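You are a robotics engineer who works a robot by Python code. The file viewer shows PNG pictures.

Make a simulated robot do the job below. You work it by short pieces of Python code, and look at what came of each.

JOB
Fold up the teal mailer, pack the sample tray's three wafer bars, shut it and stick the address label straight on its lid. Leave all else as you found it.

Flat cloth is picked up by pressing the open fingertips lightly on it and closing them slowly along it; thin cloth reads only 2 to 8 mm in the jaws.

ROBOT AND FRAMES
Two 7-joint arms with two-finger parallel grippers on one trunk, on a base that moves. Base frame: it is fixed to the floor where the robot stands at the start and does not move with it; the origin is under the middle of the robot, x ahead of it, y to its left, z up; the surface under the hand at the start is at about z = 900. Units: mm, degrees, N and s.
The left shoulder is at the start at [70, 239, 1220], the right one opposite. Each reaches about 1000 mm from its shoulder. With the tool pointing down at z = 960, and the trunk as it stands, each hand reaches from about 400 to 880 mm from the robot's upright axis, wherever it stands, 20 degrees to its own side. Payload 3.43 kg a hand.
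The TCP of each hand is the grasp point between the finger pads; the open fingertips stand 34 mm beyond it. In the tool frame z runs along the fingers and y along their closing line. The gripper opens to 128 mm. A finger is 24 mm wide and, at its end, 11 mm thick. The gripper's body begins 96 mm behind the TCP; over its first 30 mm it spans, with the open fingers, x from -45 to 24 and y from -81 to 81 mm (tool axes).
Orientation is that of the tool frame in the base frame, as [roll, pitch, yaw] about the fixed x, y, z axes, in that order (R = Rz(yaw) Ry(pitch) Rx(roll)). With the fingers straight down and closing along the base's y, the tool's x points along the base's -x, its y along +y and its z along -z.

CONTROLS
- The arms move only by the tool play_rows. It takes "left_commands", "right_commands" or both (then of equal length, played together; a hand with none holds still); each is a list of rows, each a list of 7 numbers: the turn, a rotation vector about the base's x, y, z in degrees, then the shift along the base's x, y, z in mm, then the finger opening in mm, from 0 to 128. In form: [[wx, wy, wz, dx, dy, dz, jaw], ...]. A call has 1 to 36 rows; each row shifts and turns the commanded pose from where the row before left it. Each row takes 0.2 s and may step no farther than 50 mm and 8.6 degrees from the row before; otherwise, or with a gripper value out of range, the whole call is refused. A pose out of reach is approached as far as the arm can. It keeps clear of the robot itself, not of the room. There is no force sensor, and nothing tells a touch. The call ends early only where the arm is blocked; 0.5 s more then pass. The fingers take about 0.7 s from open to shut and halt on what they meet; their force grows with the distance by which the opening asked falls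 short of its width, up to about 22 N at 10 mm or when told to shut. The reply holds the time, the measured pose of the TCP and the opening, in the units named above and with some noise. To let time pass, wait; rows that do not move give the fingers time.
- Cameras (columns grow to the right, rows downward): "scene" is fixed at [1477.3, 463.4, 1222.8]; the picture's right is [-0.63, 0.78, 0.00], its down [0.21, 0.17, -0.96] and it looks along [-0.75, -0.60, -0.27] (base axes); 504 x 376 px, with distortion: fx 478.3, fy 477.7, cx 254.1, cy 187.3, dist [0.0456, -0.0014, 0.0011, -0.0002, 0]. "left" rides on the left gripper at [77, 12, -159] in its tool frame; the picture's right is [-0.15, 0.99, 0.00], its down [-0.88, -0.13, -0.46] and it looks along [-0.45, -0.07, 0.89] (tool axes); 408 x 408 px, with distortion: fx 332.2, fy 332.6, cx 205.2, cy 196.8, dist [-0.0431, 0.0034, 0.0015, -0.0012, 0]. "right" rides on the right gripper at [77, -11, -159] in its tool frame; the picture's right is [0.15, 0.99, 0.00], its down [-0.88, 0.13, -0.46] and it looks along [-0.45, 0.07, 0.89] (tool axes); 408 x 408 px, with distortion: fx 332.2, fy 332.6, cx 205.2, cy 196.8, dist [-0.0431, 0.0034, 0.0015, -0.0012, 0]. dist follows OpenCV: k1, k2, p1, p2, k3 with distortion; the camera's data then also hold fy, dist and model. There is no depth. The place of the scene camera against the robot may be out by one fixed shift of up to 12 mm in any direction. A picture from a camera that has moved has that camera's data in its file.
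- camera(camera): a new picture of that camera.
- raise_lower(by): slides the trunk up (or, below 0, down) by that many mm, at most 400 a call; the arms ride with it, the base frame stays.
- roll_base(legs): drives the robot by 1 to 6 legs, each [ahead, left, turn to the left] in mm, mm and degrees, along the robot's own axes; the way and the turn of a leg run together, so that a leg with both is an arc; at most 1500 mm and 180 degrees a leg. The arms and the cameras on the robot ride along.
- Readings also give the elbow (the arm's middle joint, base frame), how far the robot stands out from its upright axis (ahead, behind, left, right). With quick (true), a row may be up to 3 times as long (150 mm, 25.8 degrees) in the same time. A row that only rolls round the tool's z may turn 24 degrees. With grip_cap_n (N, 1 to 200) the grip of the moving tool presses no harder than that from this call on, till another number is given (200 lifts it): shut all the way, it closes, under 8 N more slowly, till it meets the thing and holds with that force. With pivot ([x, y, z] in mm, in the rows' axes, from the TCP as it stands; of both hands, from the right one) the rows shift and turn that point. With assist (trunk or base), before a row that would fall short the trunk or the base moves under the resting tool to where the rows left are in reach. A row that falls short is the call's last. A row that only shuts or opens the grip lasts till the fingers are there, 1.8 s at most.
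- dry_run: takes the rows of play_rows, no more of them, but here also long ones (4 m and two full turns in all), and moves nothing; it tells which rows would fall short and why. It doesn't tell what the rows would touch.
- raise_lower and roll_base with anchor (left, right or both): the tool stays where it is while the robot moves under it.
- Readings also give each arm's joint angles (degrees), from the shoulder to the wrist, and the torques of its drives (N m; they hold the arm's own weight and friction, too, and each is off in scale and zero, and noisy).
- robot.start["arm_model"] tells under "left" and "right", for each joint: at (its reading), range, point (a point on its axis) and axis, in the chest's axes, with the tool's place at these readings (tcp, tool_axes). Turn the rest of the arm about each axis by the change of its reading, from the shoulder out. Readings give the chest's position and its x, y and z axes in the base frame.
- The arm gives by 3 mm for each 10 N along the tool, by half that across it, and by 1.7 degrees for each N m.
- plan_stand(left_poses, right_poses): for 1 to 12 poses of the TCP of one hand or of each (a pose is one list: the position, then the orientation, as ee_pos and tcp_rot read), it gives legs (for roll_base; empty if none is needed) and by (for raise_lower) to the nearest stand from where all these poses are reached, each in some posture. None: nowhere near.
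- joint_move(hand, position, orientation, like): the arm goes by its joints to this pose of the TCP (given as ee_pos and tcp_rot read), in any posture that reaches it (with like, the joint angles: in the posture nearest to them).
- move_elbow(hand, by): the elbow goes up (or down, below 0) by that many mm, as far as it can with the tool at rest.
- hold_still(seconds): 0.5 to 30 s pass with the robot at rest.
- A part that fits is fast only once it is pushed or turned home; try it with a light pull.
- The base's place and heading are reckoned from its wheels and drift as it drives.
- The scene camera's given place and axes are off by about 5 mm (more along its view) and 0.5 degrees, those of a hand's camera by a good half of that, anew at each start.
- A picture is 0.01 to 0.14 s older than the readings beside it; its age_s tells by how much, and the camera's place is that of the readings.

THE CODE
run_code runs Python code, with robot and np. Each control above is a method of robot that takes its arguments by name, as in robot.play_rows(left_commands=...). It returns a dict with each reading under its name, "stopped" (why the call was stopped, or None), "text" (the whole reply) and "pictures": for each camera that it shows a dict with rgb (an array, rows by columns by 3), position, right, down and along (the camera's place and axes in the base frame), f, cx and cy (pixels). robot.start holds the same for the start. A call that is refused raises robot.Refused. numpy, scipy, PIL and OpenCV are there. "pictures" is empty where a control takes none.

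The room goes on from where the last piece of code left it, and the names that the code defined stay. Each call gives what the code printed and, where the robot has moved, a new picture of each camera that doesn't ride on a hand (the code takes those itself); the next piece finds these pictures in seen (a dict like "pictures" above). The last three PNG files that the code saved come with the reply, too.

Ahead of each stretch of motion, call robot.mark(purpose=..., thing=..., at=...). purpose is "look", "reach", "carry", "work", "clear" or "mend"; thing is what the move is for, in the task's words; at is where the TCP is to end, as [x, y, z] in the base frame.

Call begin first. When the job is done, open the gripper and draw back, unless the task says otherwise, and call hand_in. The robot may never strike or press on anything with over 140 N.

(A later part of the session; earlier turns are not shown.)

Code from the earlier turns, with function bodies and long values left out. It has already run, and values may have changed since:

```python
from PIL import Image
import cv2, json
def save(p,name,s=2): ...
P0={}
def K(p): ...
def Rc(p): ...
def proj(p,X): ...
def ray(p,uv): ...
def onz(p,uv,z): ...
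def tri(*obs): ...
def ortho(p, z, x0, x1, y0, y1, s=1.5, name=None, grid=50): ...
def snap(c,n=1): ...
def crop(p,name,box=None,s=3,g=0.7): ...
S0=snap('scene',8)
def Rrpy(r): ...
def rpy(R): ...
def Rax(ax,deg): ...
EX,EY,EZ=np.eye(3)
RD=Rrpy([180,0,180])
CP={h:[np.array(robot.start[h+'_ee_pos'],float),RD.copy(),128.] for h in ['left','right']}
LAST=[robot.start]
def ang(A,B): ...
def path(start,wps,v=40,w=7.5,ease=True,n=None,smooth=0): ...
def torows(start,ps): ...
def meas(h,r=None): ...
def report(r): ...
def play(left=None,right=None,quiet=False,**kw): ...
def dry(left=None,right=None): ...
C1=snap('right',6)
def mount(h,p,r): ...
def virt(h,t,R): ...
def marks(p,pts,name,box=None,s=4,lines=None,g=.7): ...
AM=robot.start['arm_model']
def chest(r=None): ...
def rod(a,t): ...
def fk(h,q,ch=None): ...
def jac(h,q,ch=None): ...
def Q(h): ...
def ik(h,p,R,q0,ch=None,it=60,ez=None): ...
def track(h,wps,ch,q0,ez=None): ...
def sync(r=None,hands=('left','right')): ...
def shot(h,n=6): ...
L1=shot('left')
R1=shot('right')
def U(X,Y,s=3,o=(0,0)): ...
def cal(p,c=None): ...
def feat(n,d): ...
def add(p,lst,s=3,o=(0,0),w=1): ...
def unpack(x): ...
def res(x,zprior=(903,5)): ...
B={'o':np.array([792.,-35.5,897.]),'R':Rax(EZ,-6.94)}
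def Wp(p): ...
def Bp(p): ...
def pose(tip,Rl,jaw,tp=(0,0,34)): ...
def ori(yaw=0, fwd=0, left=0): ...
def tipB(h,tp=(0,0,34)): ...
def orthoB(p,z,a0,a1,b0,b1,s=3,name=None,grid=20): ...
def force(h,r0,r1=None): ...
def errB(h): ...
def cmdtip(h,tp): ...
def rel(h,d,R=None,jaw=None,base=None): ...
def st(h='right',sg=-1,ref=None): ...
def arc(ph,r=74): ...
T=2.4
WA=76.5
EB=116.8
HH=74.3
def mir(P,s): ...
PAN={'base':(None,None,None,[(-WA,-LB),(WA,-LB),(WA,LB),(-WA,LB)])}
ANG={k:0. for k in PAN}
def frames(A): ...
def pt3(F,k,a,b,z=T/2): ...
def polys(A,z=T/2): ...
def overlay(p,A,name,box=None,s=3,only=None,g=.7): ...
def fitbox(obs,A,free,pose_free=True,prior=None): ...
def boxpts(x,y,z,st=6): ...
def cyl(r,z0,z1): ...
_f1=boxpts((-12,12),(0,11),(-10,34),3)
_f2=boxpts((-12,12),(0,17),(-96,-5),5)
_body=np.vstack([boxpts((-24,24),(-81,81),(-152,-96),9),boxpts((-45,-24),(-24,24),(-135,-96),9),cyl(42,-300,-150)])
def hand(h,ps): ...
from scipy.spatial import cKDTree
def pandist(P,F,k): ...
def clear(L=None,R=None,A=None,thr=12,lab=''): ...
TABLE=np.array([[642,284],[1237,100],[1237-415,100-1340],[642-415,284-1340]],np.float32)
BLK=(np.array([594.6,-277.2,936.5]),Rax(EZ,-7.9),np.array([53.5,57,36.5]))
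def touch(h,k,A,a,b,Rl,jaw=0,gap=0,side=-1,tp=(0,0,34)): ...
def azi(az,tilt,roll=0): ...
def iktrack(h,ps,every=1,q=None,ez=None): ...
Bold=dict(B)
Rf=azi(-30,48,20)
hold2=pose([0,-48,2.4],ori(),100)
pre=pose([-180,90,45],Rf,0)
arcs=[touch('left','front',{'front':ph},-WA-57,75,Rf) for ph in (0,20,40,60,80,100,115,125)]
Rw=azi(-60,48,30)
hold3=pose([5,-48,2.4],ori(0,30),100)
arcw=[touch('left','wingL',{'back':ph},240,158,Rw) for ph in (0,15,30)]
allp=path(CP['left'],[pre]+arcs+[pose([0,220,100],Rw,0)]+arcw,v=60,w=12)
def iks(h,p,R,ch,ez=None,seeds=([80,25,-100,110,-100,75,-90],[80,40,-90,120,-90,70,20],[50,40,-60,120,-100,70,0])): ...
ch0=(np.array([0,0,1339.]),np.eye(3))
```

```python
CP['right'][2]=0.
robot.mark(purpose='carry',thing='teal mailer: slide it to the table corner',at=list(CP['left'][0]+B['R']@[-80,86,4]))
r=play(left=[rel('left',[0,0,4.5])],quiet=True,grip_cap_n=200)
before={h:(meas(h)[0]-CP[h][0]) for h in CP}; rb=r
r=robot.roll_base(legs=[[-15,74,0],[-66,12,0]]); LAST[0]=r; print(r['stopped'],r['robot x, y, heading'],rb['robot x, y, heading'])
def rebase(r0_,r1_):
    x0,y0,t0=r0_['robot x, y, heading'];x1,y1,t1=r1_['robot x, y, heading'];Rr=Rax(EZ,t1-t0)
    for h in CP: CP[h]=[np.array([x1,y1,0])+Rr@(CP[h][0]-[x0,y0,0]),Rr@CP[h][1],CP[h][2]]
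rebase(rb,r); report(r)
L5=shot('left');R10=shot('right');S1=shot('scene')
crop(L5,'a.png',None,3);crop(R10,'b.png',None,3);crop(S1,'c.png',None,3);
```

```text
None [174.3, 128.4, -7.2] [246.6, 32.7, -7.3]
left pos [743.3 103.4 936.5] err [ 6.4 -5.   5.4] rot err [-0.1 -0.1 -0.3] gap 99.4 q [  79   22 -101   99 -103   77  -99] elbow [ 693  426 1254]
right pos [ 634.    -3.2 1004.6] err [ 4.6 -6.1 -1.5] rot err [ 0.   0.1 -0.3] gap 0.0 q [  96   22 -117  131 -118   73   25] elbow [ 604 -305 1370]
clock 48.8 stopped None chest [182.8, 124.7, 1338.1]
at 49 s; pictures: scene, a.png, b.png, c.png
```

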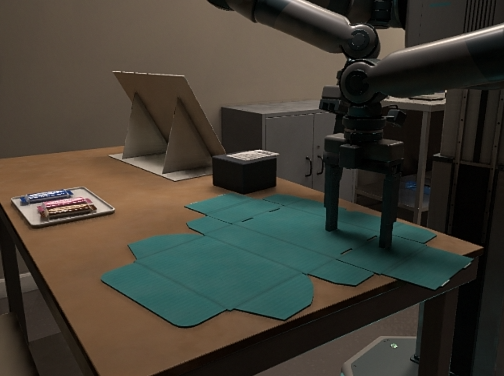

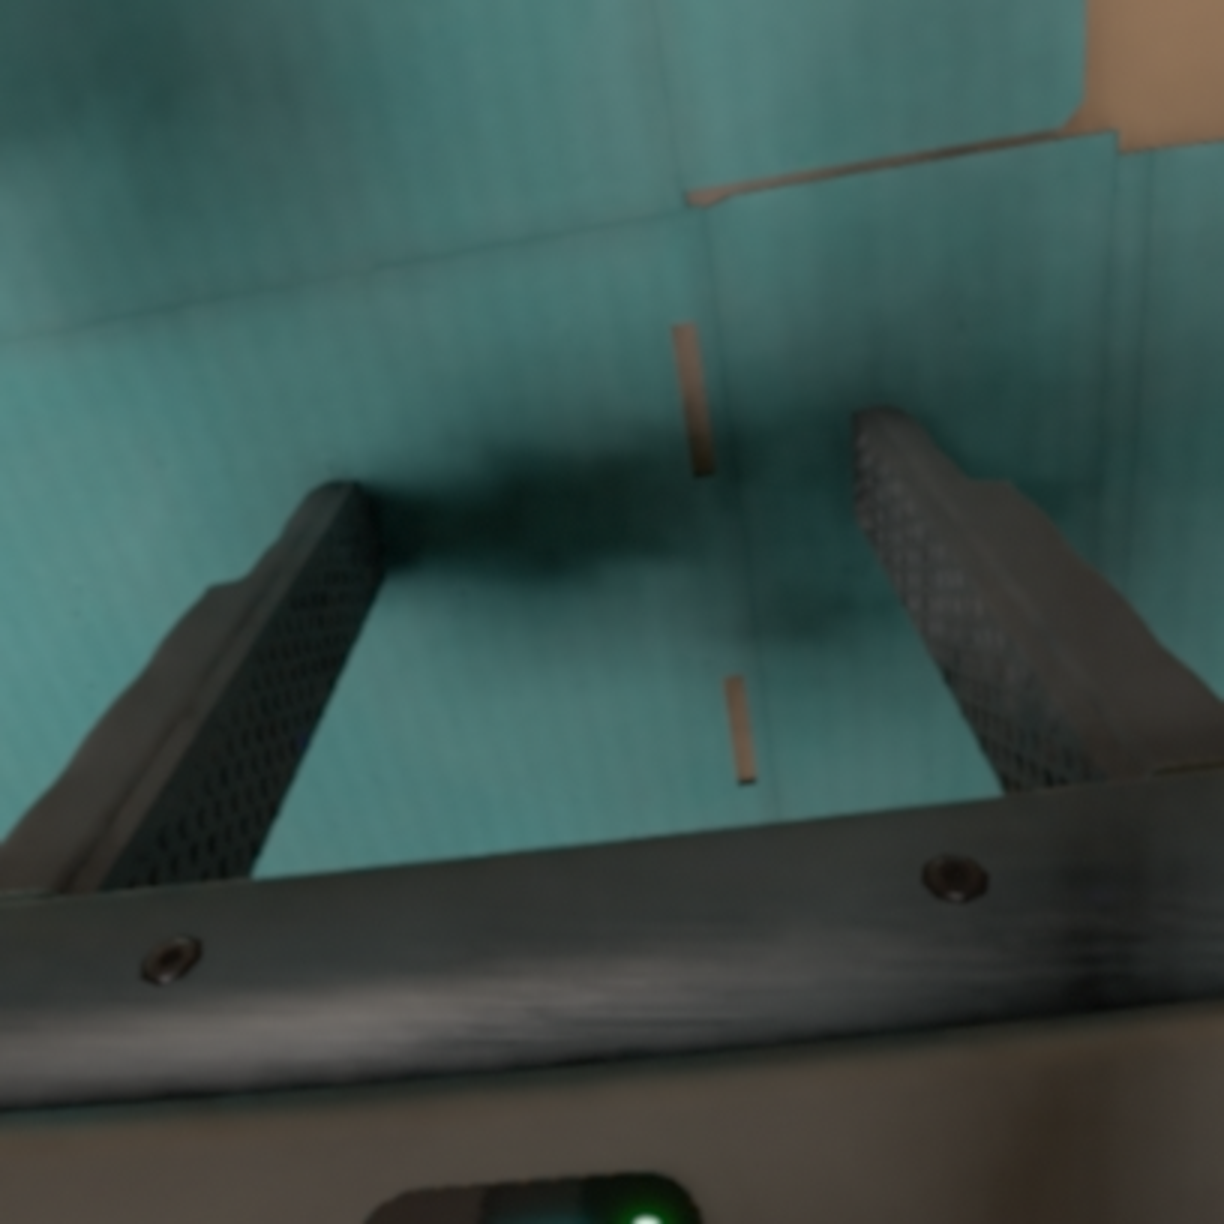

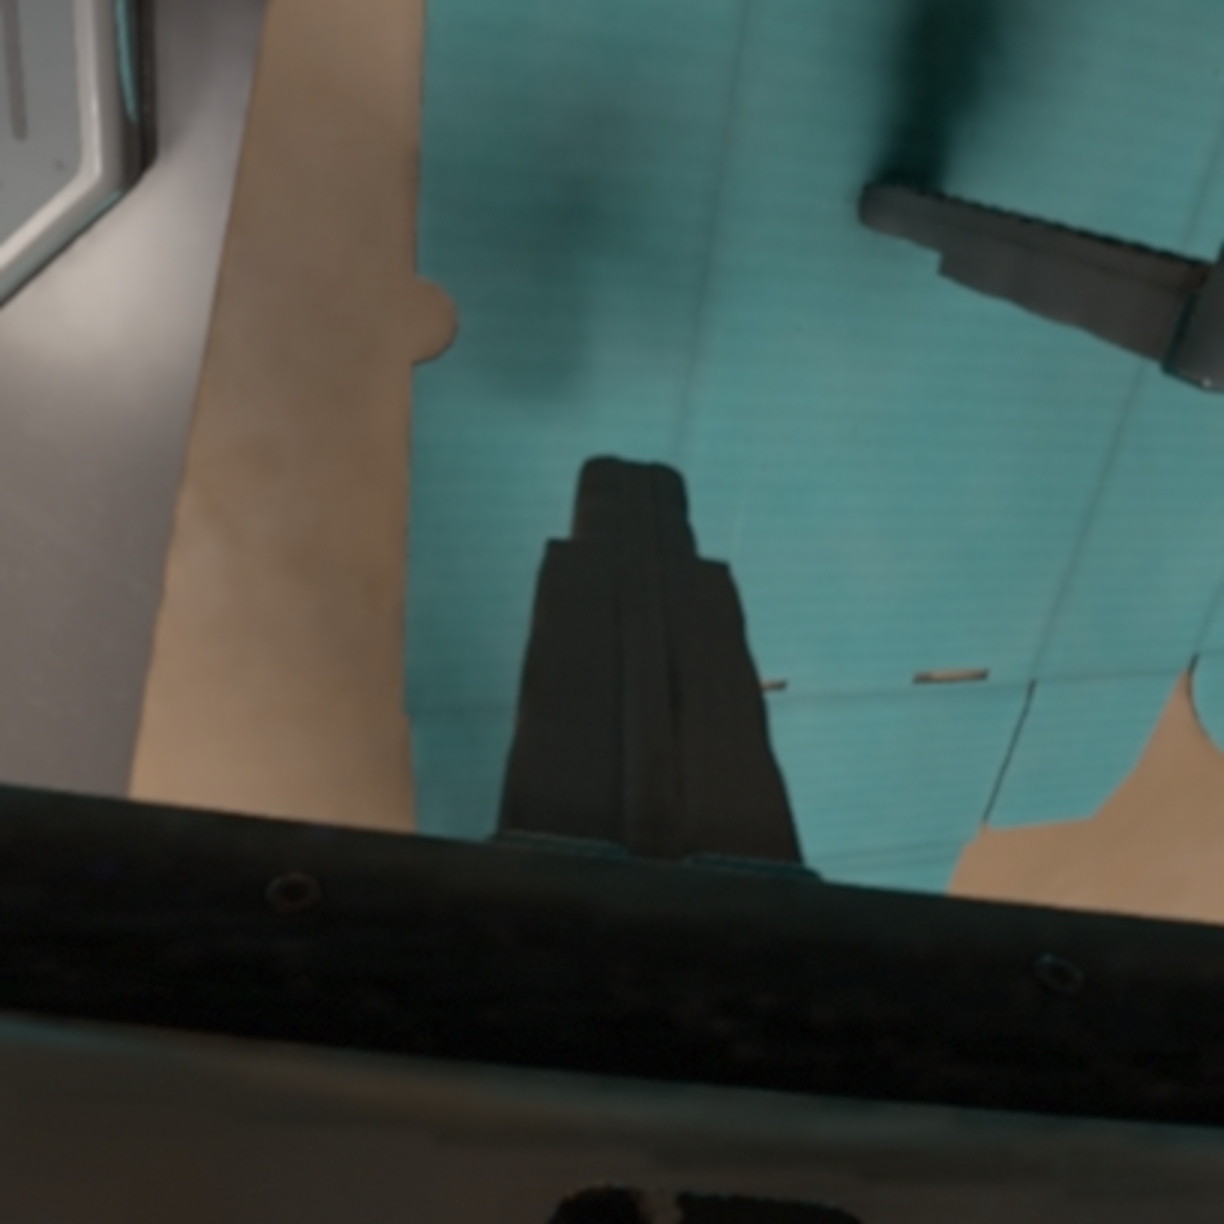

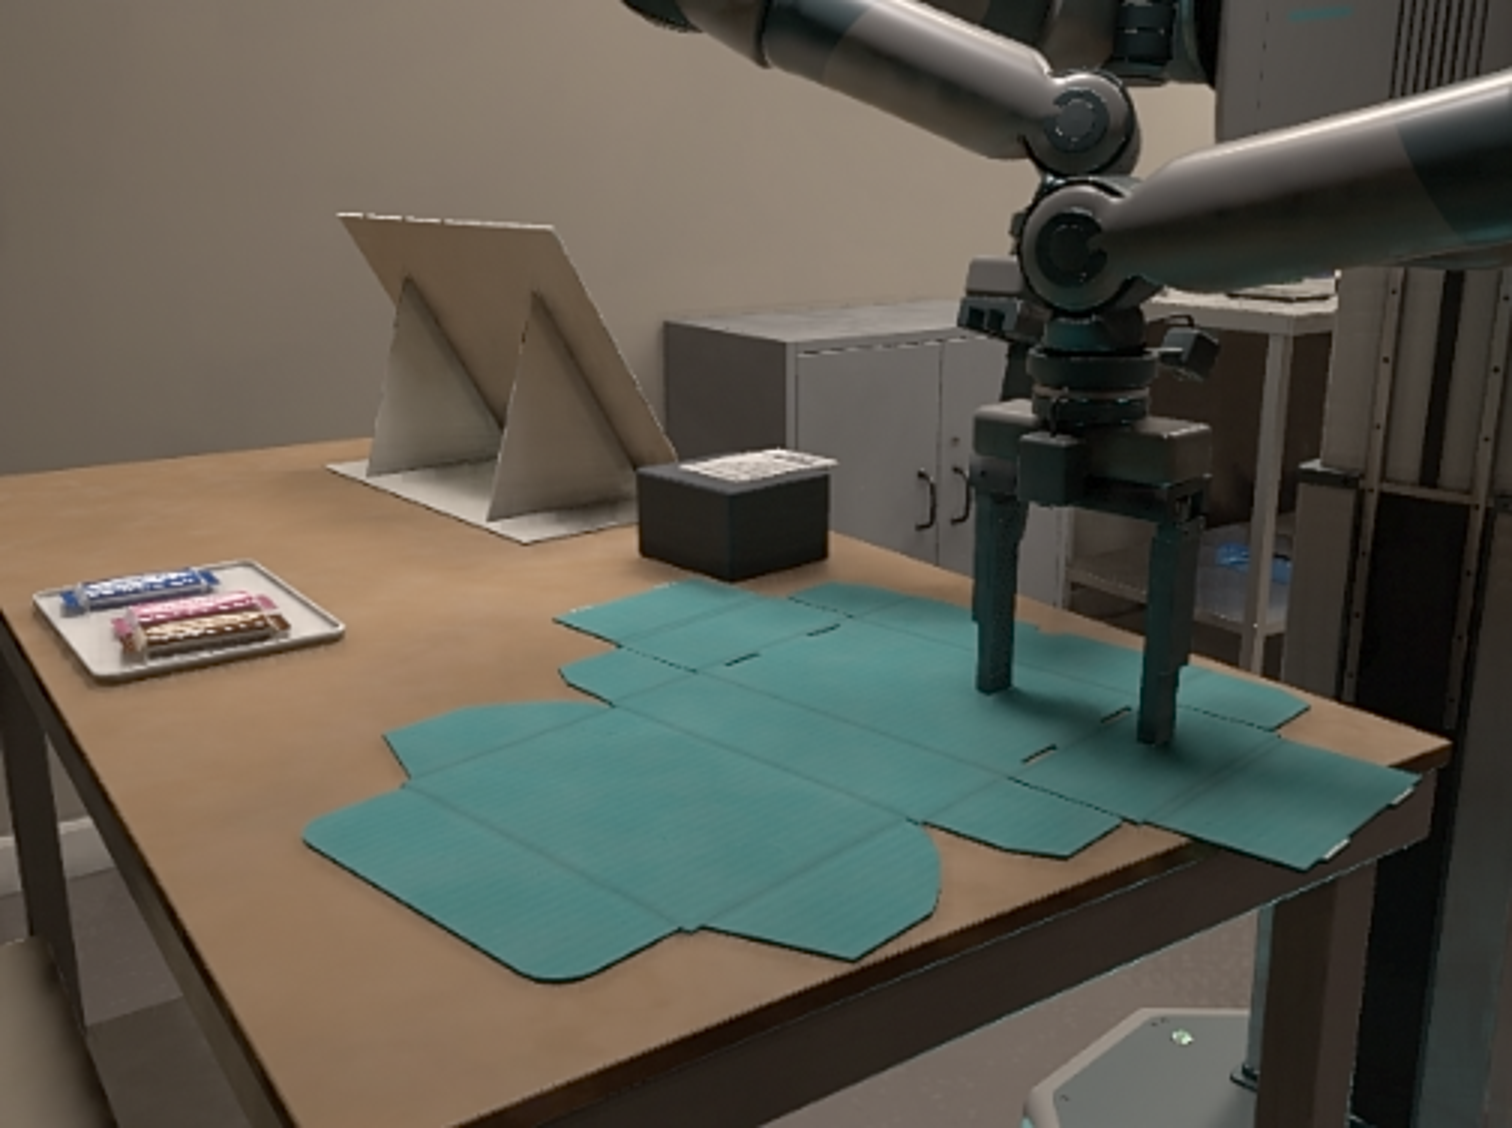

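```python
ob=[(L5,'base',-56,114.2,U(684,324)),(L5,'base',-24.7,114.2,U(703,476)),(L5,'base',24.7,114.2,U(735,677)),(L5,'base',56,114.2,U(747,782)),(L5,'outL',-78,194.5,U(1115,132))]
xl=fitbox(ob,ANG,[])
ob=[(R10,'base',24.7,-114.2,U(914,679)),(R10,'base',56,-114.2,U(987,674)),(R10,'base',-24.7,-114.2,U(787,684)),(R10,'front',-WA-HH,11,U(416,274)),(R10,'front',-WA-HH,-11,U(413,364)),(R10,'front',-WA-HH,-EB,U(404,709))]
xr=fitbox(ob,ANG,[])
ob=[(S1,'base',56,-114.2,U(724,665)),(S1,'base',-56,-114.2,U(838,626)),(S1,'base',56,114.2,U(1023,763)),(S1,'base',-56,114.2,U(1130,709)),(S1,'inR',71,-274.5,U(553,619)),(S1,'inR',-71,-274.5,U(692,579)),(S1,'inL',71,274.5,U(1304,868)),(S1,'inL',-71,274.5,U(1422,775)),(S1,'wingL',270,174,U(853,958))]
xs=fitbox(ob,ANG,[])
a=crop(S0,None,(170,130,300,220),10);b=crop(S1,None,(170,130,300,220),10);b.save('b.png')
Image.fromarray(np.clip(128+3*(np.array(a,float)-np.array(b,float)),0,255).astype(np.uint8)).save('c.png')
orthoB(S1,2.4,-260,400,-330,330,2,'a.png');
```

```text
shift [-39.3  36.9   1.2] {} res [ 0.8  0.2  1.3 -0.5 -0.5 -0.9  0.2 -0.2 -1.6  0.7]
shift [-39.4  35.8   1.5] {} res [-0.1 -0.3  0.5  0.1 -0.2  0.2  0.1 -0.   0.1 -0.4 -0.2  0.7]
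shift [-39.3  36.3   1.9] {} res [ 0.2  0.2 -0.2 -0.   0.2 -0.1 -0.1 -0.6 -0.7  0.1  0.8 -0.2 -0.1  0.6 -0.6  0.5  0.3 -0.2]
at 49 s; pictures: b.png, c.png, a.png
```

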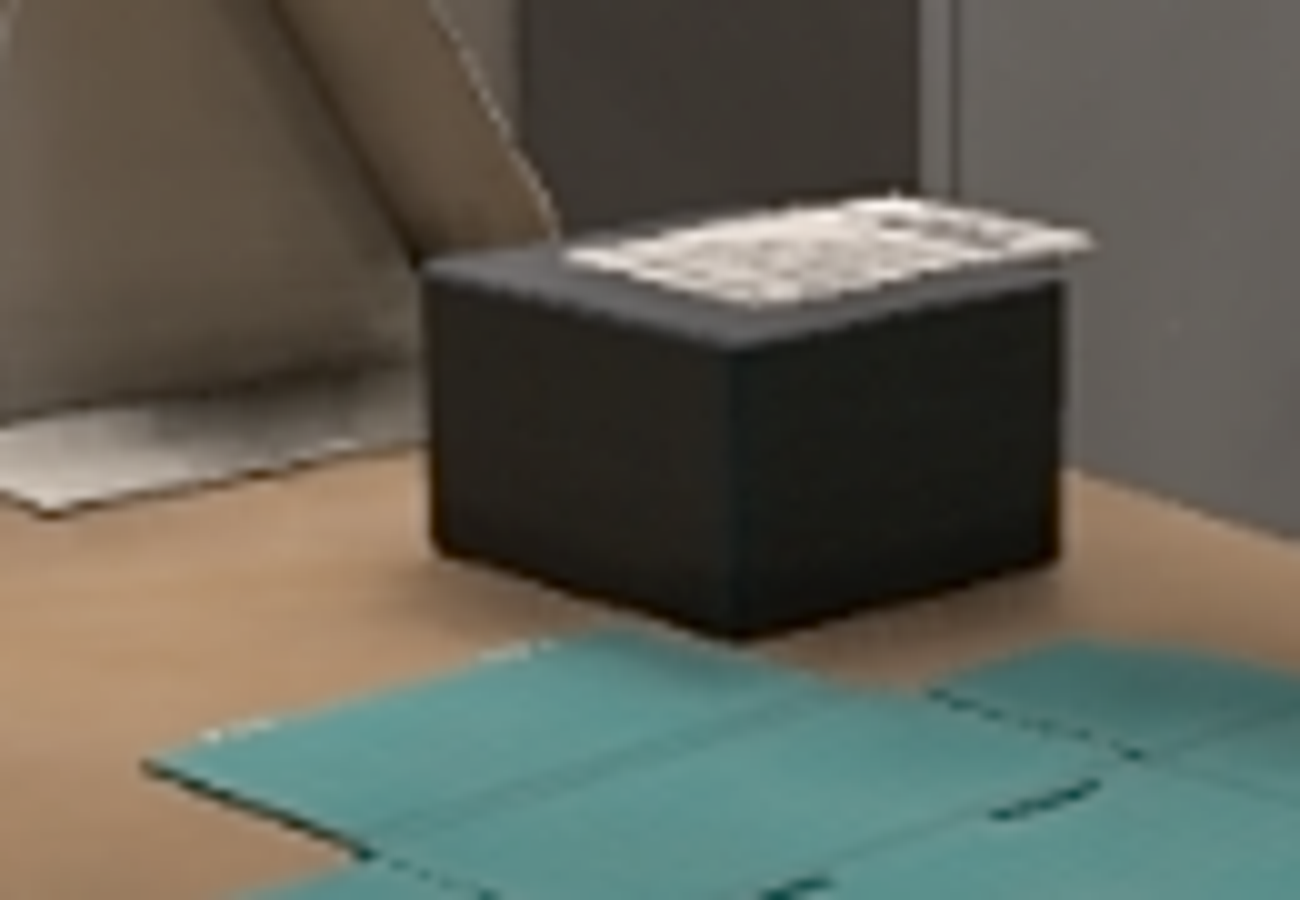

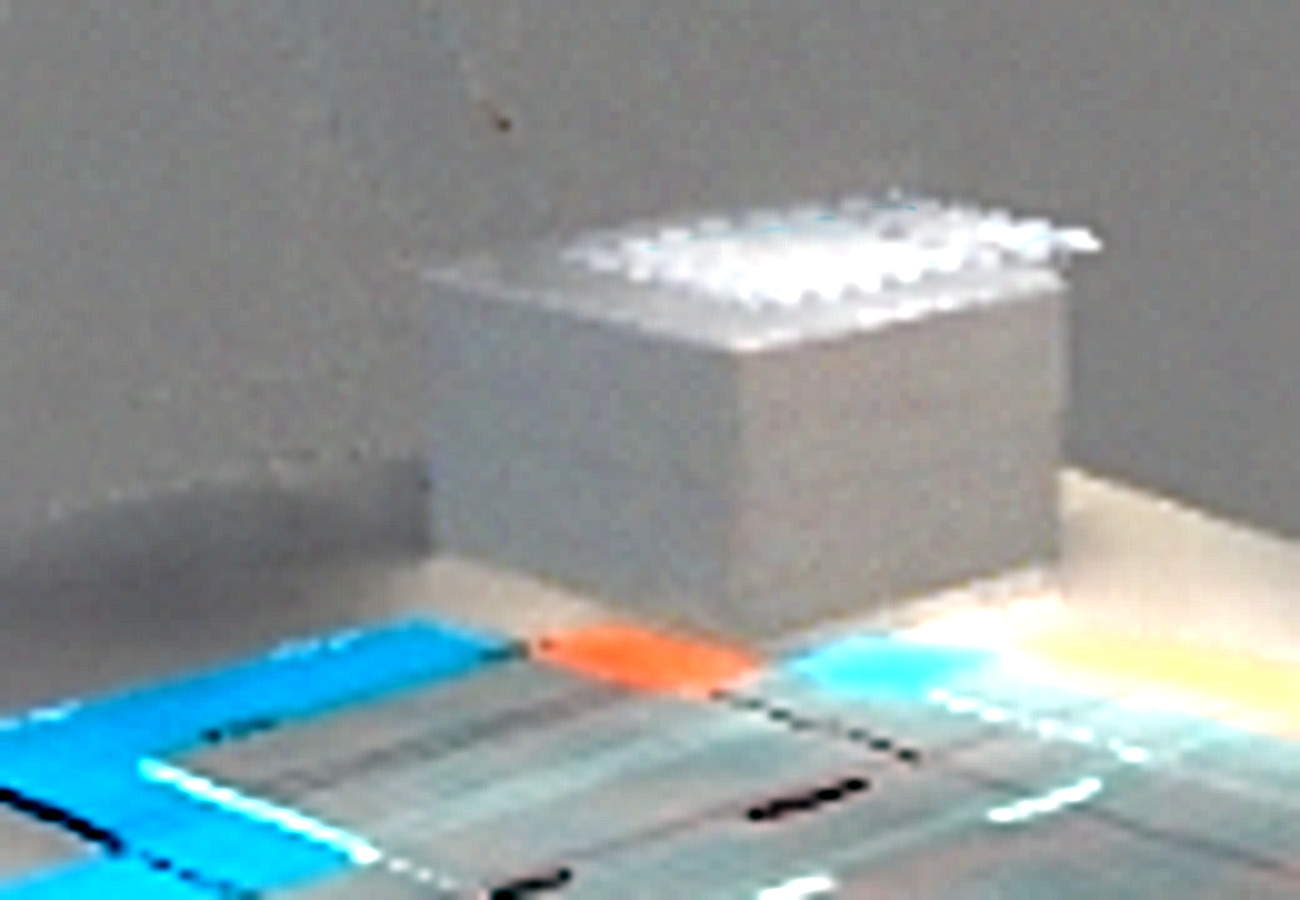

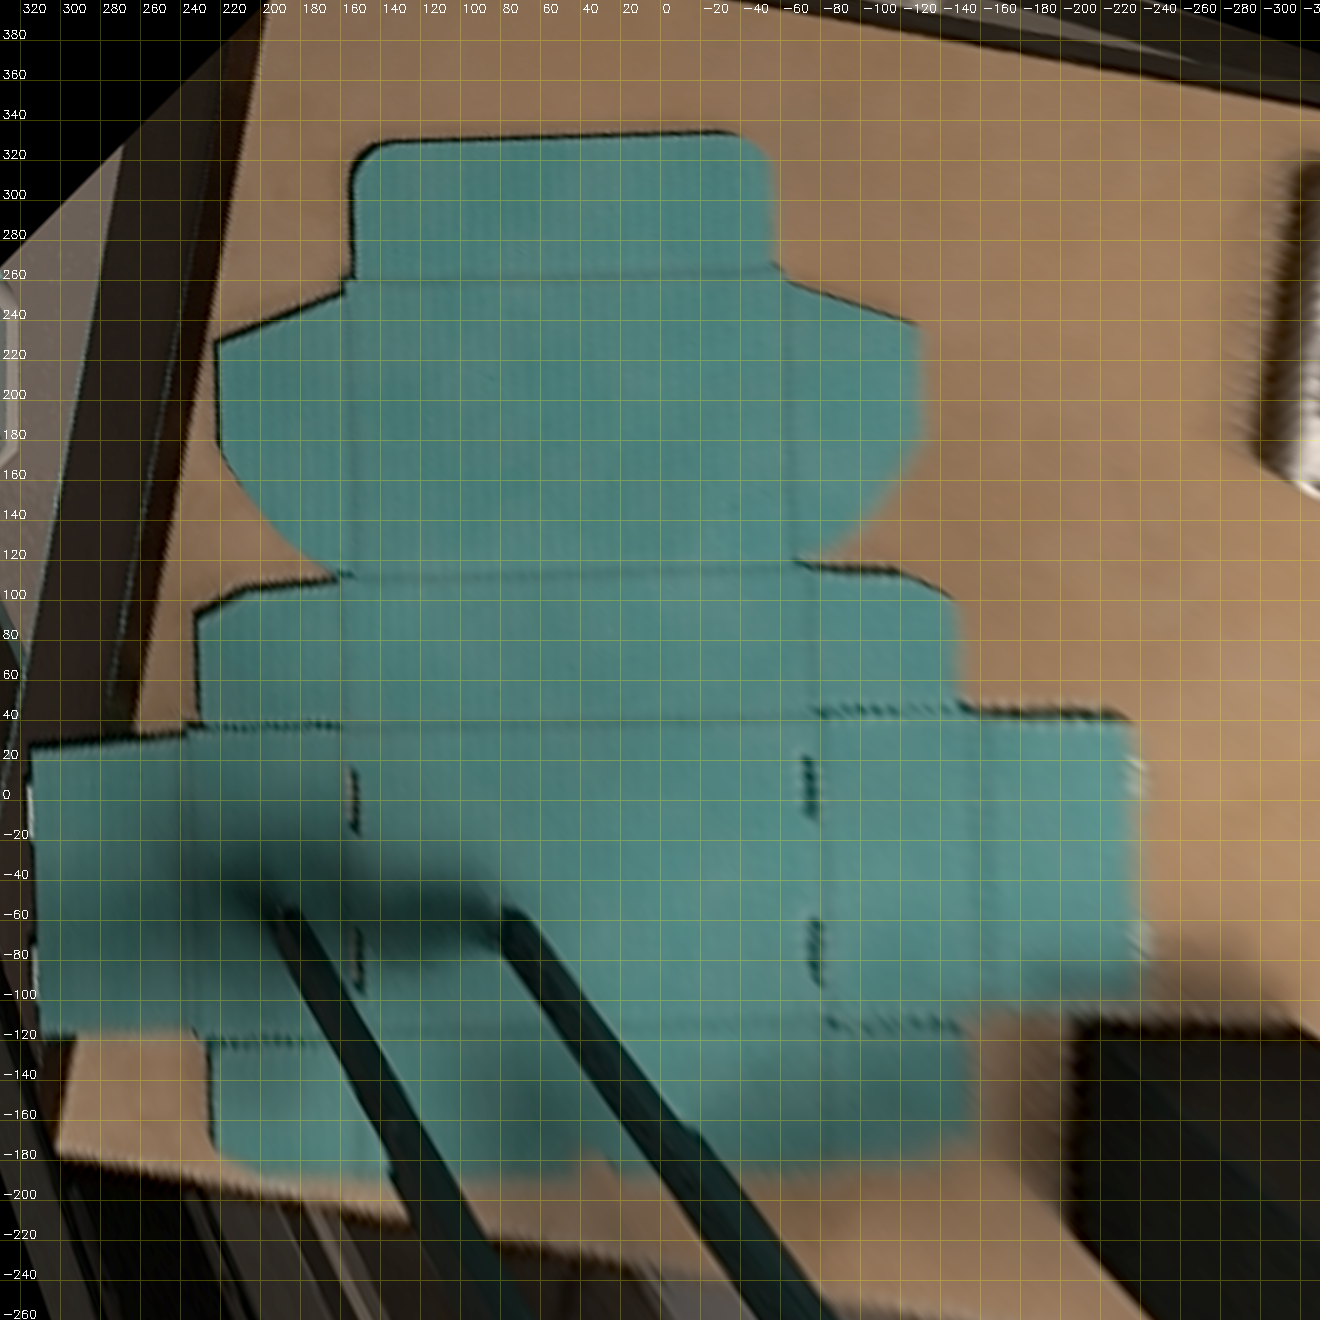

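```python
def moveB(x): B['o']=Wp([x[0],x[1],0]);B['R']=B['R']@Rax(EZ,x[2]); print('B',B['o'],np.degrees(np.arctan2(B['R'][1,0],B['R'][0,0])).round(2))
moveB([-39.3,36.3,1.5])
sync(hands=('right',)); CP['left'][0][:2]=meas('left')[0][:2]; CP['left'][1]=meas('left')[1]
print(tipB('left'),tipB('right'))
Rf=ori(0,36)
pl=path(CP['left'],[pose(tipB('left')+[0,5,30],ori(),90),pose([-120,140,70],ori(0,20),30),pose([-215,135,35],Rf,0)],v=35,smooth=2)
pr=path(CP['right'],[pose([-20,-85,70],ori(-45,5),60),pose([40,-85,30],ori(),100),pose([40,-85,-1.5],ori(),100)],v=35,smooth=1)
print(len(pl),len(pr))
for i in range(0,max(len(pl),len(pr)),2): clear(pl[min(i,len(pl)-1)],pr[min(i,len(pr)-1)],lab=i,thr=6)
dry(pl,pr); iktrack('left',pl,4);
```

```text
B [757.7   6.7 900. ] -5.34
[-23.2  94.9   2.5] [-113.1  -21.6   71.8]
9 15
0 hands:18
2 hands:27
4 hands:39
6 hands:132
8 hands:208
10 hands:224
12 hands:243
14 r.f+-base:0 r.f+-table:0 r.f--outR:0 r.f--table:0 hands:247
left hand would fall short: row 7, 8, 9 (row 7: joint 4 at its end (1 is at the shoulder); short by 12.0 mm and 2.0 degrees; the last pose is in reach with the trunk moved by 50.0 mm; with assist the robot looks for a place from which the rows are in reach)
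l 0 e0 [  80   22 -100  101 -102   78  -98] [ 694  435 1262]
l 4 e0 [  83   27 -106  134 -126   88  -67] [ 689  468 1280]
l 6 e33 [  82   19 -118  141 -141  100  -47] [ 698  412 1262]
l 7 e55 [  83   10 -128  141 -146  105  -34] [ 702  350 1265]
l 8 e64 [  84    2 -135  141 -147  108  -22] [ 698  291 1268]
at 49 s; pictures: scene
```

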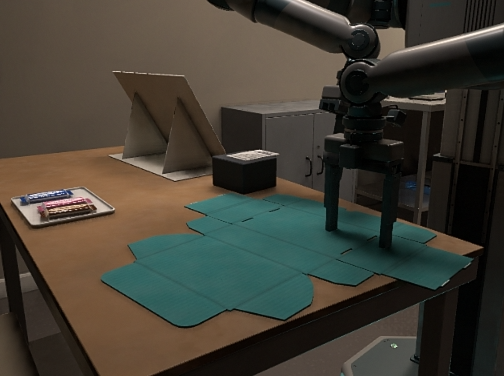

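```python
pl=path(CP['left'],[pose(tipB('left')+[0,8,35],ori(),90),pose([-110,160,70],ori(0,8),30),pose([-175,150,50],ori(0,16),0)],v=35,smooth=2)
pr=[CP['right']]+pr
dry(pl,pr)
robot.mark(purpose='reach',thing='teal mailer: base panel',at=list(pr[-1][0]))
r=play(pl,pr); rR=r; print(errB('right'),tipB('right'))
robot.mark(purpose='carry',thing='teal mailer: slide it to the table corner',at=list(pr[-1][0]+B['R']@[-40,50,0]))
r=play(right=path(CP['right'],[rel('right',[-6,42,0])],v=7),quiet=True); print(errB('right'),tipB('right'),force('right',rR))
R11=shot('right');S=shot('scene');crop(R11,'a.png',None,3);orthoB(S,2.4,-260,400,-330,330,2,'b.png');
```

```text
every row is in reach
left pos [590.  172.5 987.7] err [ 2.  -0.7  5. ] rot err [-0.  -0.1 -0.2] gap 0.0 q [  79   28 -106  142 -127   93  -61] elbow [ 683  474 1257]
right pos [788.5 -80.7 937. ] err [-1.1  1.   4.5] rot err [ 0.1  0.1 -0.2] gap 99.9 q [  93   22 -121   89  -87   60 -117] elbow [ 603 -311 1343]
clock 53.2 stopped None chest [182.4, 124.5, 1341.3]
[-1.2  0.8  4.5] [ 38.8 -84.1   3. ]
[ 0.6 -2.8  4.1] [ 34.6 -45.7   2.6] [-2.7  1.7 -0. ]
at 55 s; pictures: scene, a.png, b.png
```

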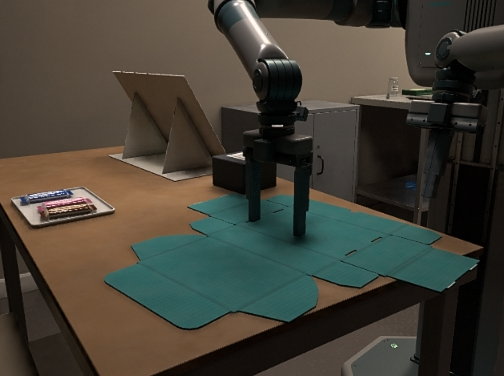

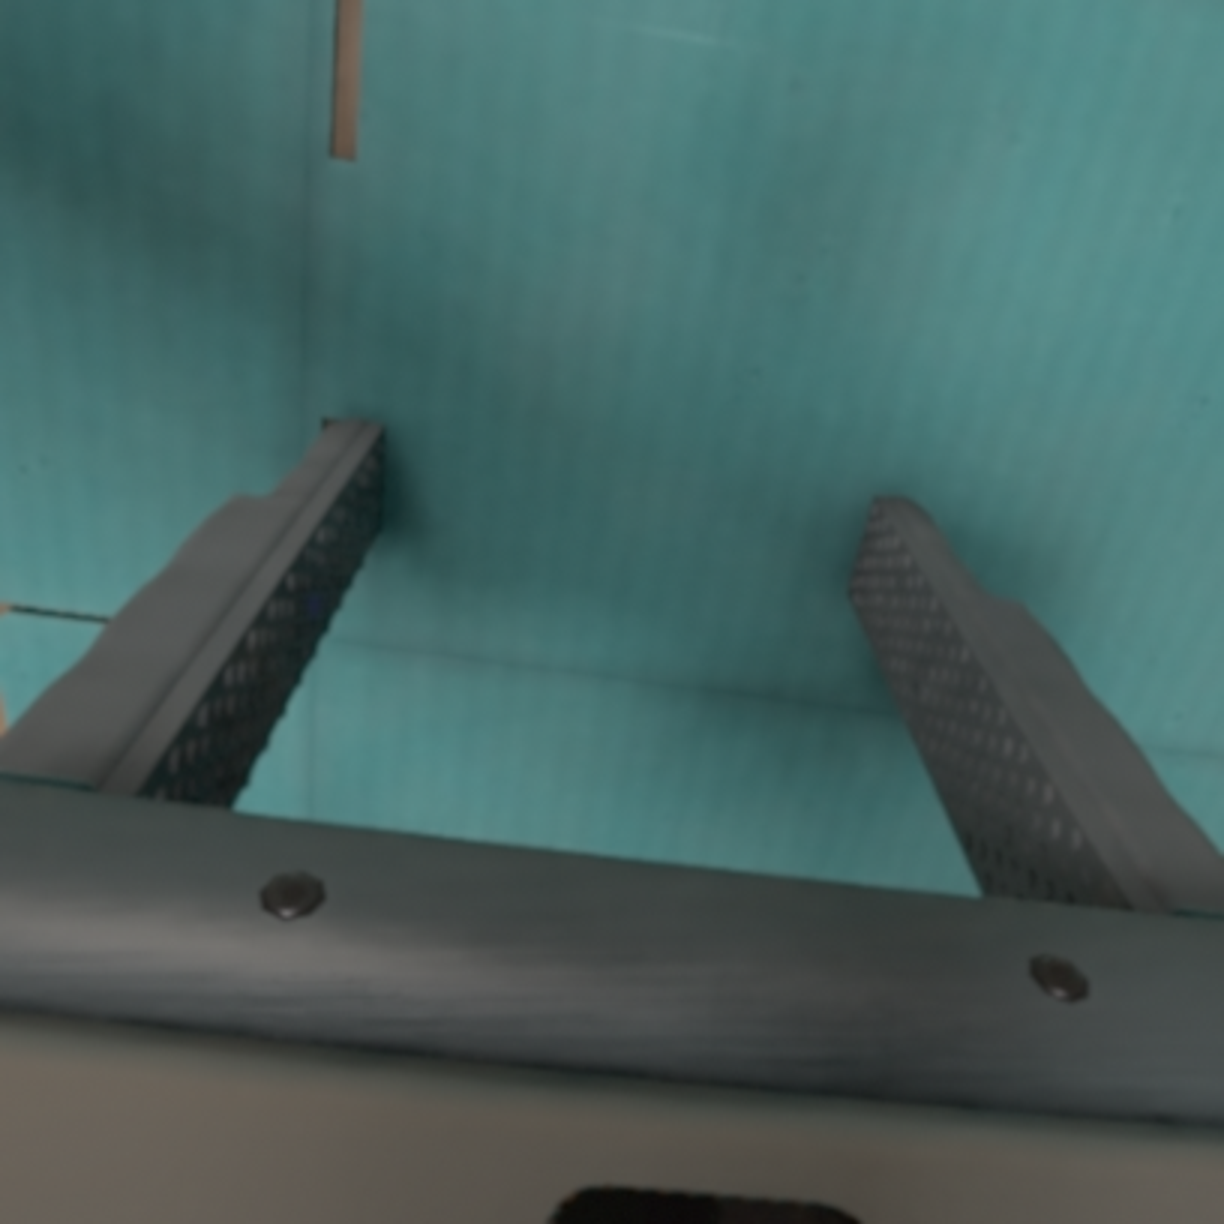

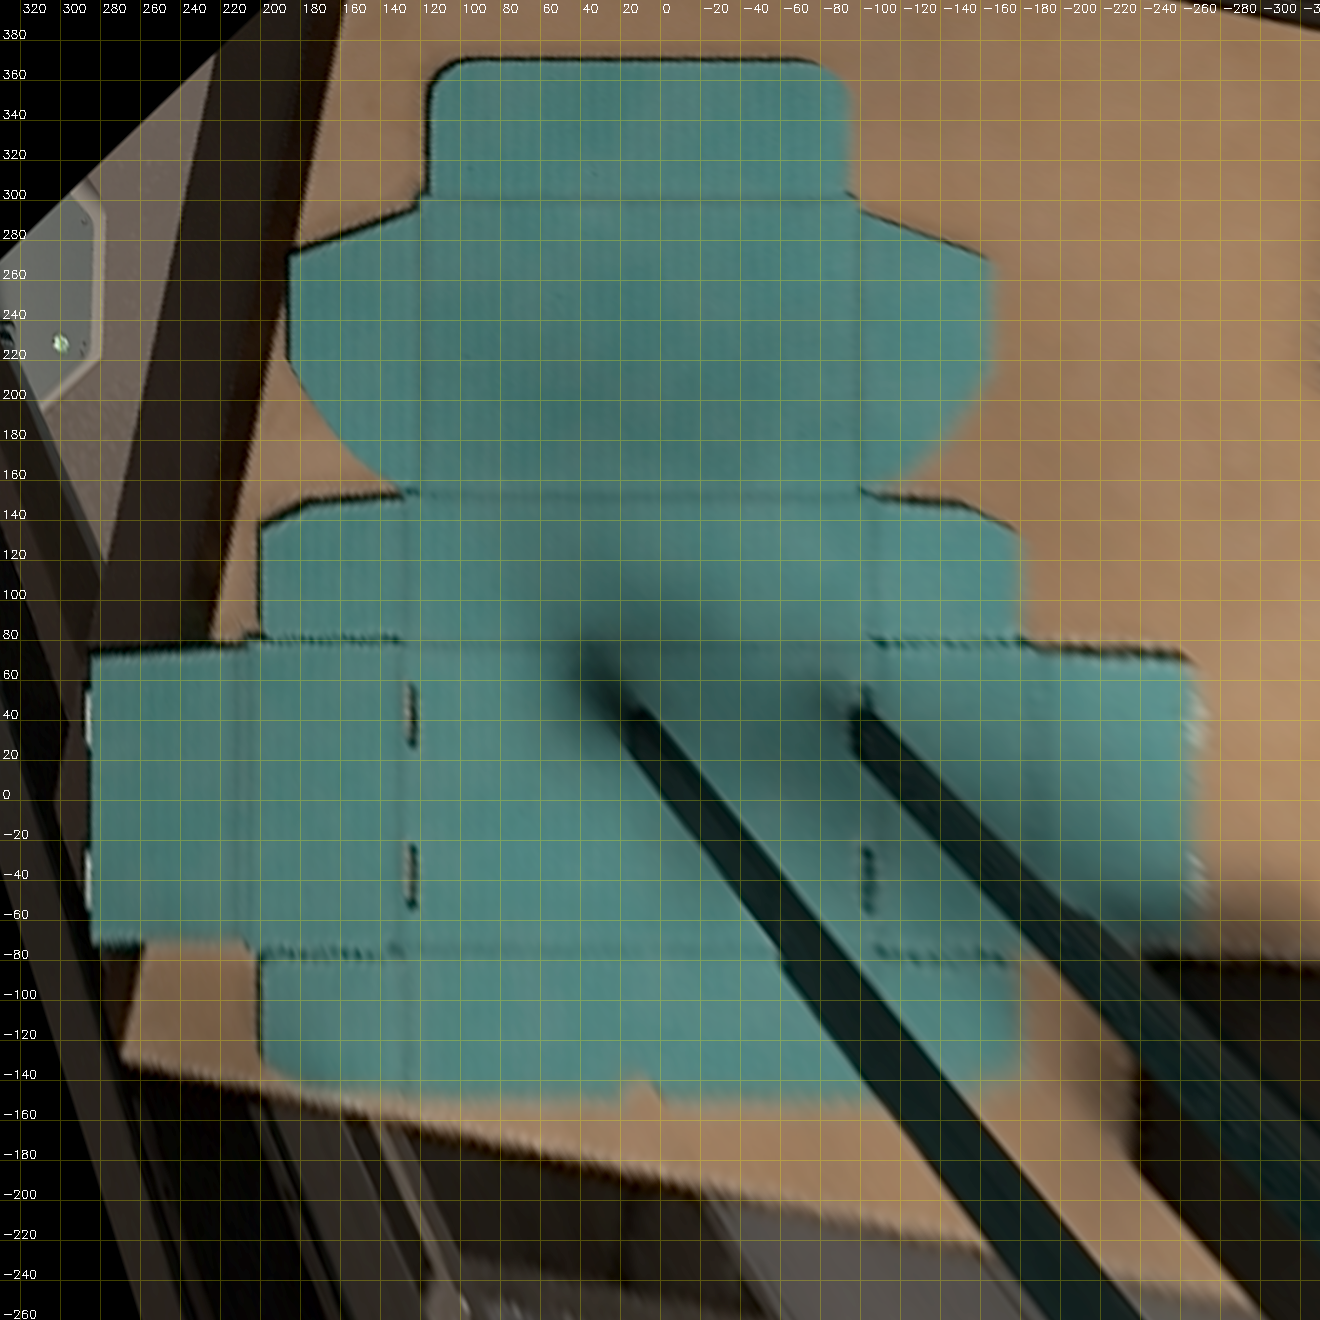

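```python
b0=rel('right',[0,0,-6])
r=play(right=[b0]+path(b0,[rel('right',[-8,36,0],base=b0)],v=12),quiet=True); print(errB('right'),tipB('right'),force('right',rR))
R12=shot('right');S=shot('scene');crop(R12,'a.png',None,2);orthoB(S,2.4,-260,400,-330,330,2,'b.png');
```

```text
[ 3.1 -1.9  9.6] [29.2 -8.9  2.1] [ -4.4   6.8 -10.5]
at 57 s; pictures: scene, a.png, b.png
```

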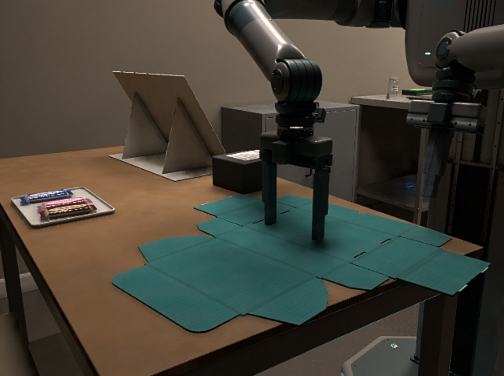

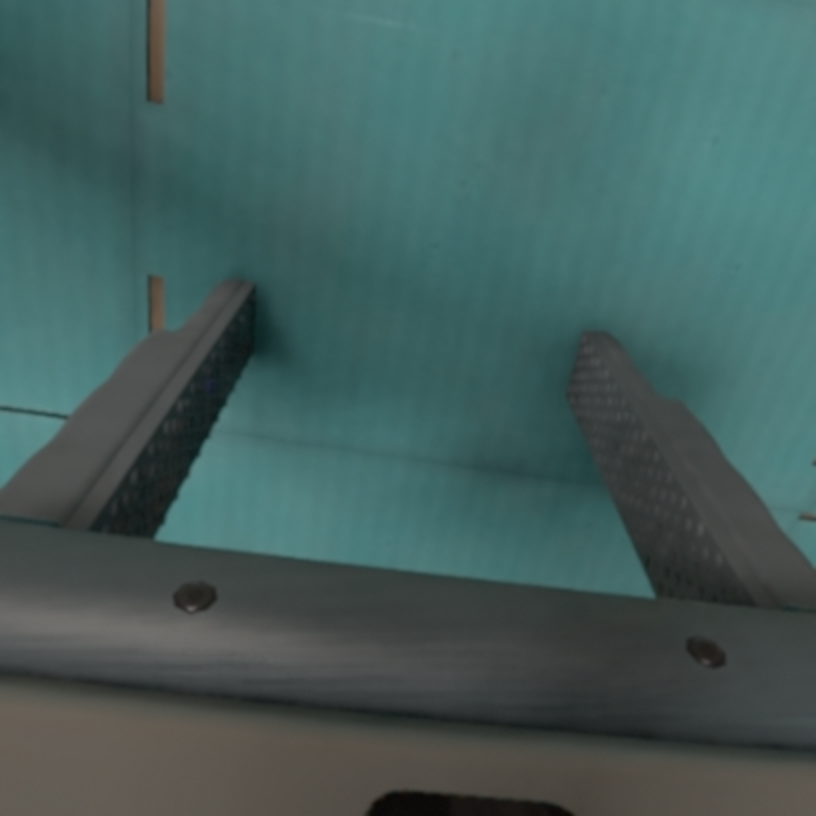

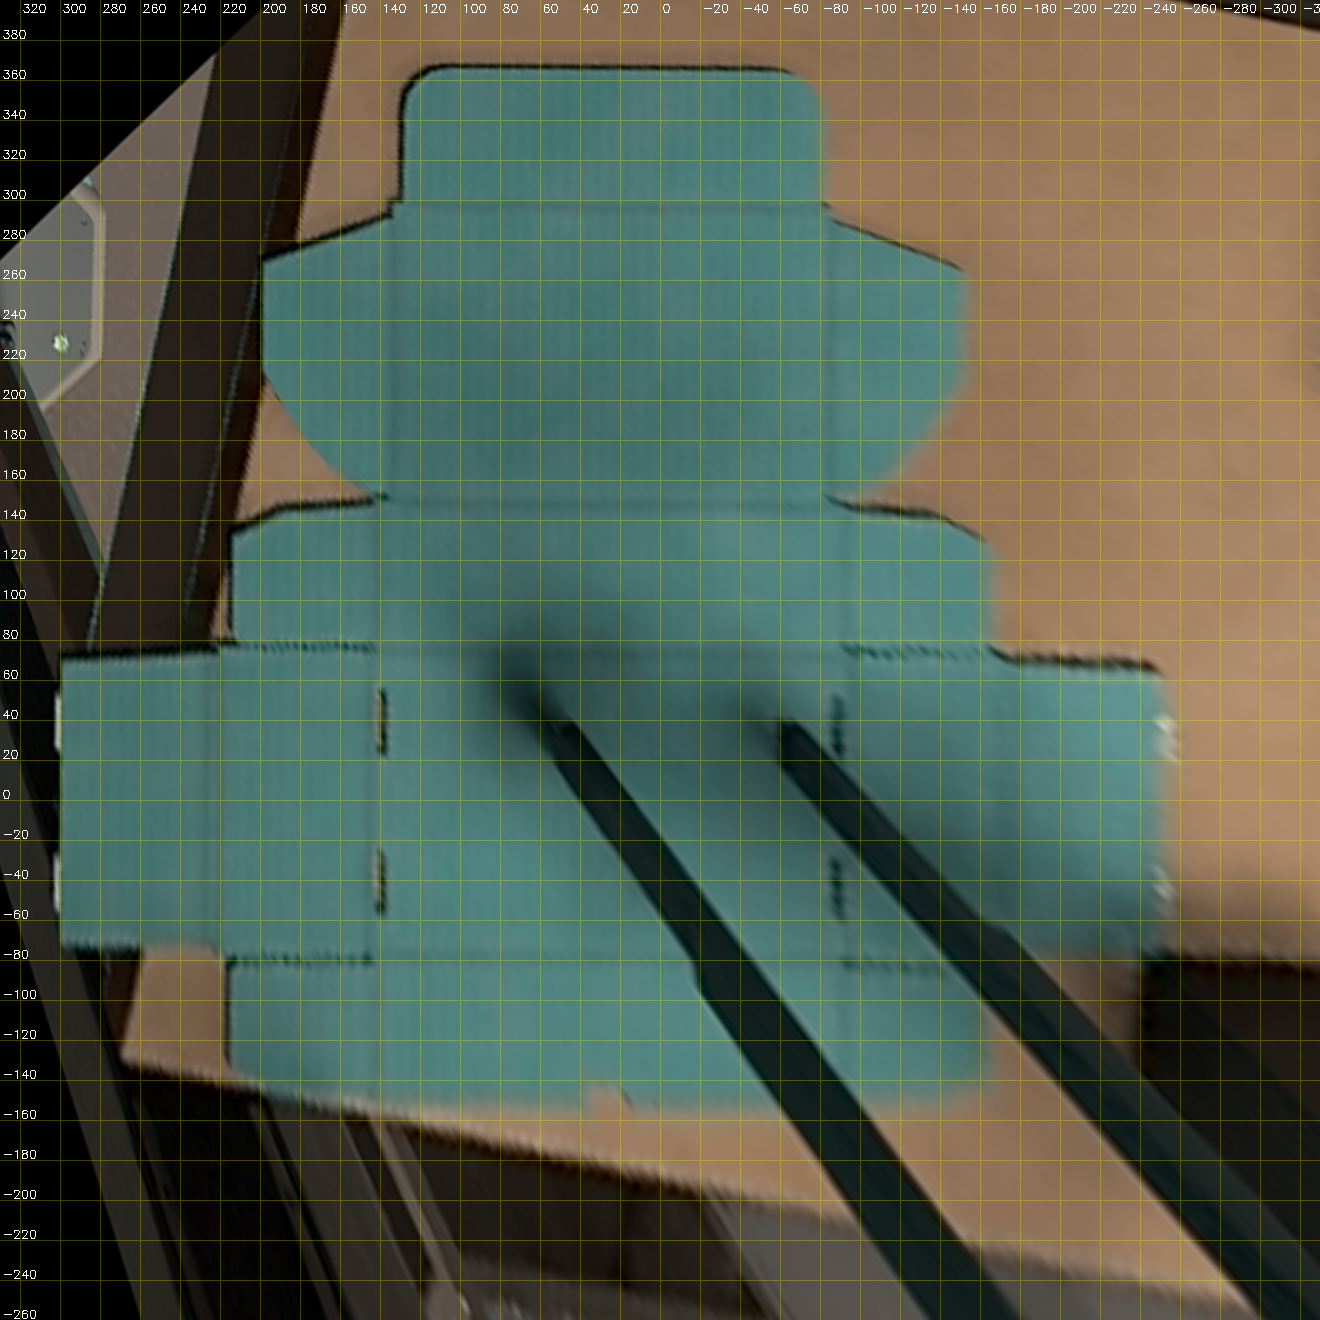

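```python
b0=CP['right']
r=play(right=path(b0,[rel('right',[-3,42,0])],v=14),quiet=True); print(errB('right'),tipB('right'))
S=shot('scene');orthoB(S,2.4,-200,300,-300,330,2.2,'b.png');
```

```text
STOPPED clock: 58.2
left_ee_pos: [589.3, 173.7, 987.4]
left_tcp_rot: [-179.8, 16.2, 174.7]
left_finger_gap: 0.0
left_joint angles: [79.5, 27.7, -105.5, 142.1, -126.1, 92.9, -61.2]
left_joint torques: [17.02, -3.65, 5.49, 2.67, -0.44, 0.68, -0.5]
left_elbow: [685.0, 475.5, 1254.8]
right_ee_pos: [785.6, 30.2, 937.2]
right_tcp_rot: [-180.0, -0.1, 174.6]
right_finger_gap: 100.3
right_joint angles: [92.1, 10.8, -119.6, 86.1, -85.6, 61.0, -108.3]
right_joint torques: [19.15, -1.34, 6.58, -1.14, -0.07, -0.18, 0.22]
right_elbow: [634.8, -229.2, 1337.0]
right joints allow a turn about the tool's z of: [290.0, -60.0]
trunk travel left (down, up): [-818.0, 122.0]
robot x, y, heading: [174.1, 128.6, -7.1]
stands out: [666.0, 299.0, 490.0, 372.0]
chest position: [182.1, 125.9, 1336.6]
chest axes: [[0.9918, -0.1274, -0.004], [0.1274, 0.9919, -0.0004], [0.004, -0.0001, 1.0]]
stopped in row 5 (right hand): the arm was blocked; the commanded pose is now the measured one
left pos [589.3 173.7 987.4] err [1.3 0.5 4.7] rot err [-0.2 -0.2 -0. ] gap 0.0 q [  80   28 -106  142 -126   93  -61] elbow [ 685  476 1255]
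right pos [785.6  30.2 937.2] err [ 1.8 -9.2 10.7] rot err [ 0.   0.1 -0.1] gap 100.3 q [  92   11 -120   86  -86   61 -108] elbow [ 635 -229 1337]
clock 58.2 stopped stopped in row 5 (right hand): the arm was blocked; the commanded pose is now the measured one chest [182.1, 125.9, 1336.6]
Traceback (most recent call last):
  File "code34", line 3, in <module>
    r=play(right=path(b0,[rel('right',[-3,42,0])],v=14),quiet=True); print(errB('right'),tipB('right'))
  File "code4", line 52, in play
    print('STOPPED',r['text']); report(r); raise RuntimeError('stopped')
                                           ^^^^^^^^^^^^^^^^^^^^^^^^^^^^^
RuntimeError: stopped
at 58 s; pictures: scene
```

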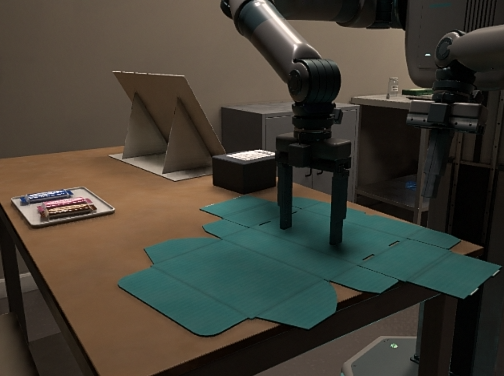

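```python
def play(left=None,right=None,quiet=False,**kw):
    ps={h:list(p) for h,p in (('left',left),('right',right)) if p}
    N=max(len(p) for p in ps.values())
    for h in ps: ps[h]+= [ps[h][-1]]*(N-len(ps[h]))
    for i in range(0,N,36):
        args={h+'_commands':torows(CP[h],ps[h][i:i+36]) for h in ps}
        r=robot.play_rows(**args,**kw); LAST[0]=r
        for h in ps: CP[h]=[np.array(ps[h][i:i+36][-1][0]),ps[h][i:i+36][-1][1],ps[h][i:i+36][-1][2]]
        if r['stopped']:
            report(r); sync(r,tuple(ps)); raise RuntimeError(r['stopped'])
    if not quiet: report(r)
    return r
sync(hands=('right',)); print(tipB('right'))
S=shot('scene');orthoB(S,2.4,-200,300,-300,330,2.2,'b.png');
```

```text
[25.6 26.   3.2]
at 58 s; pictures: b.png
```

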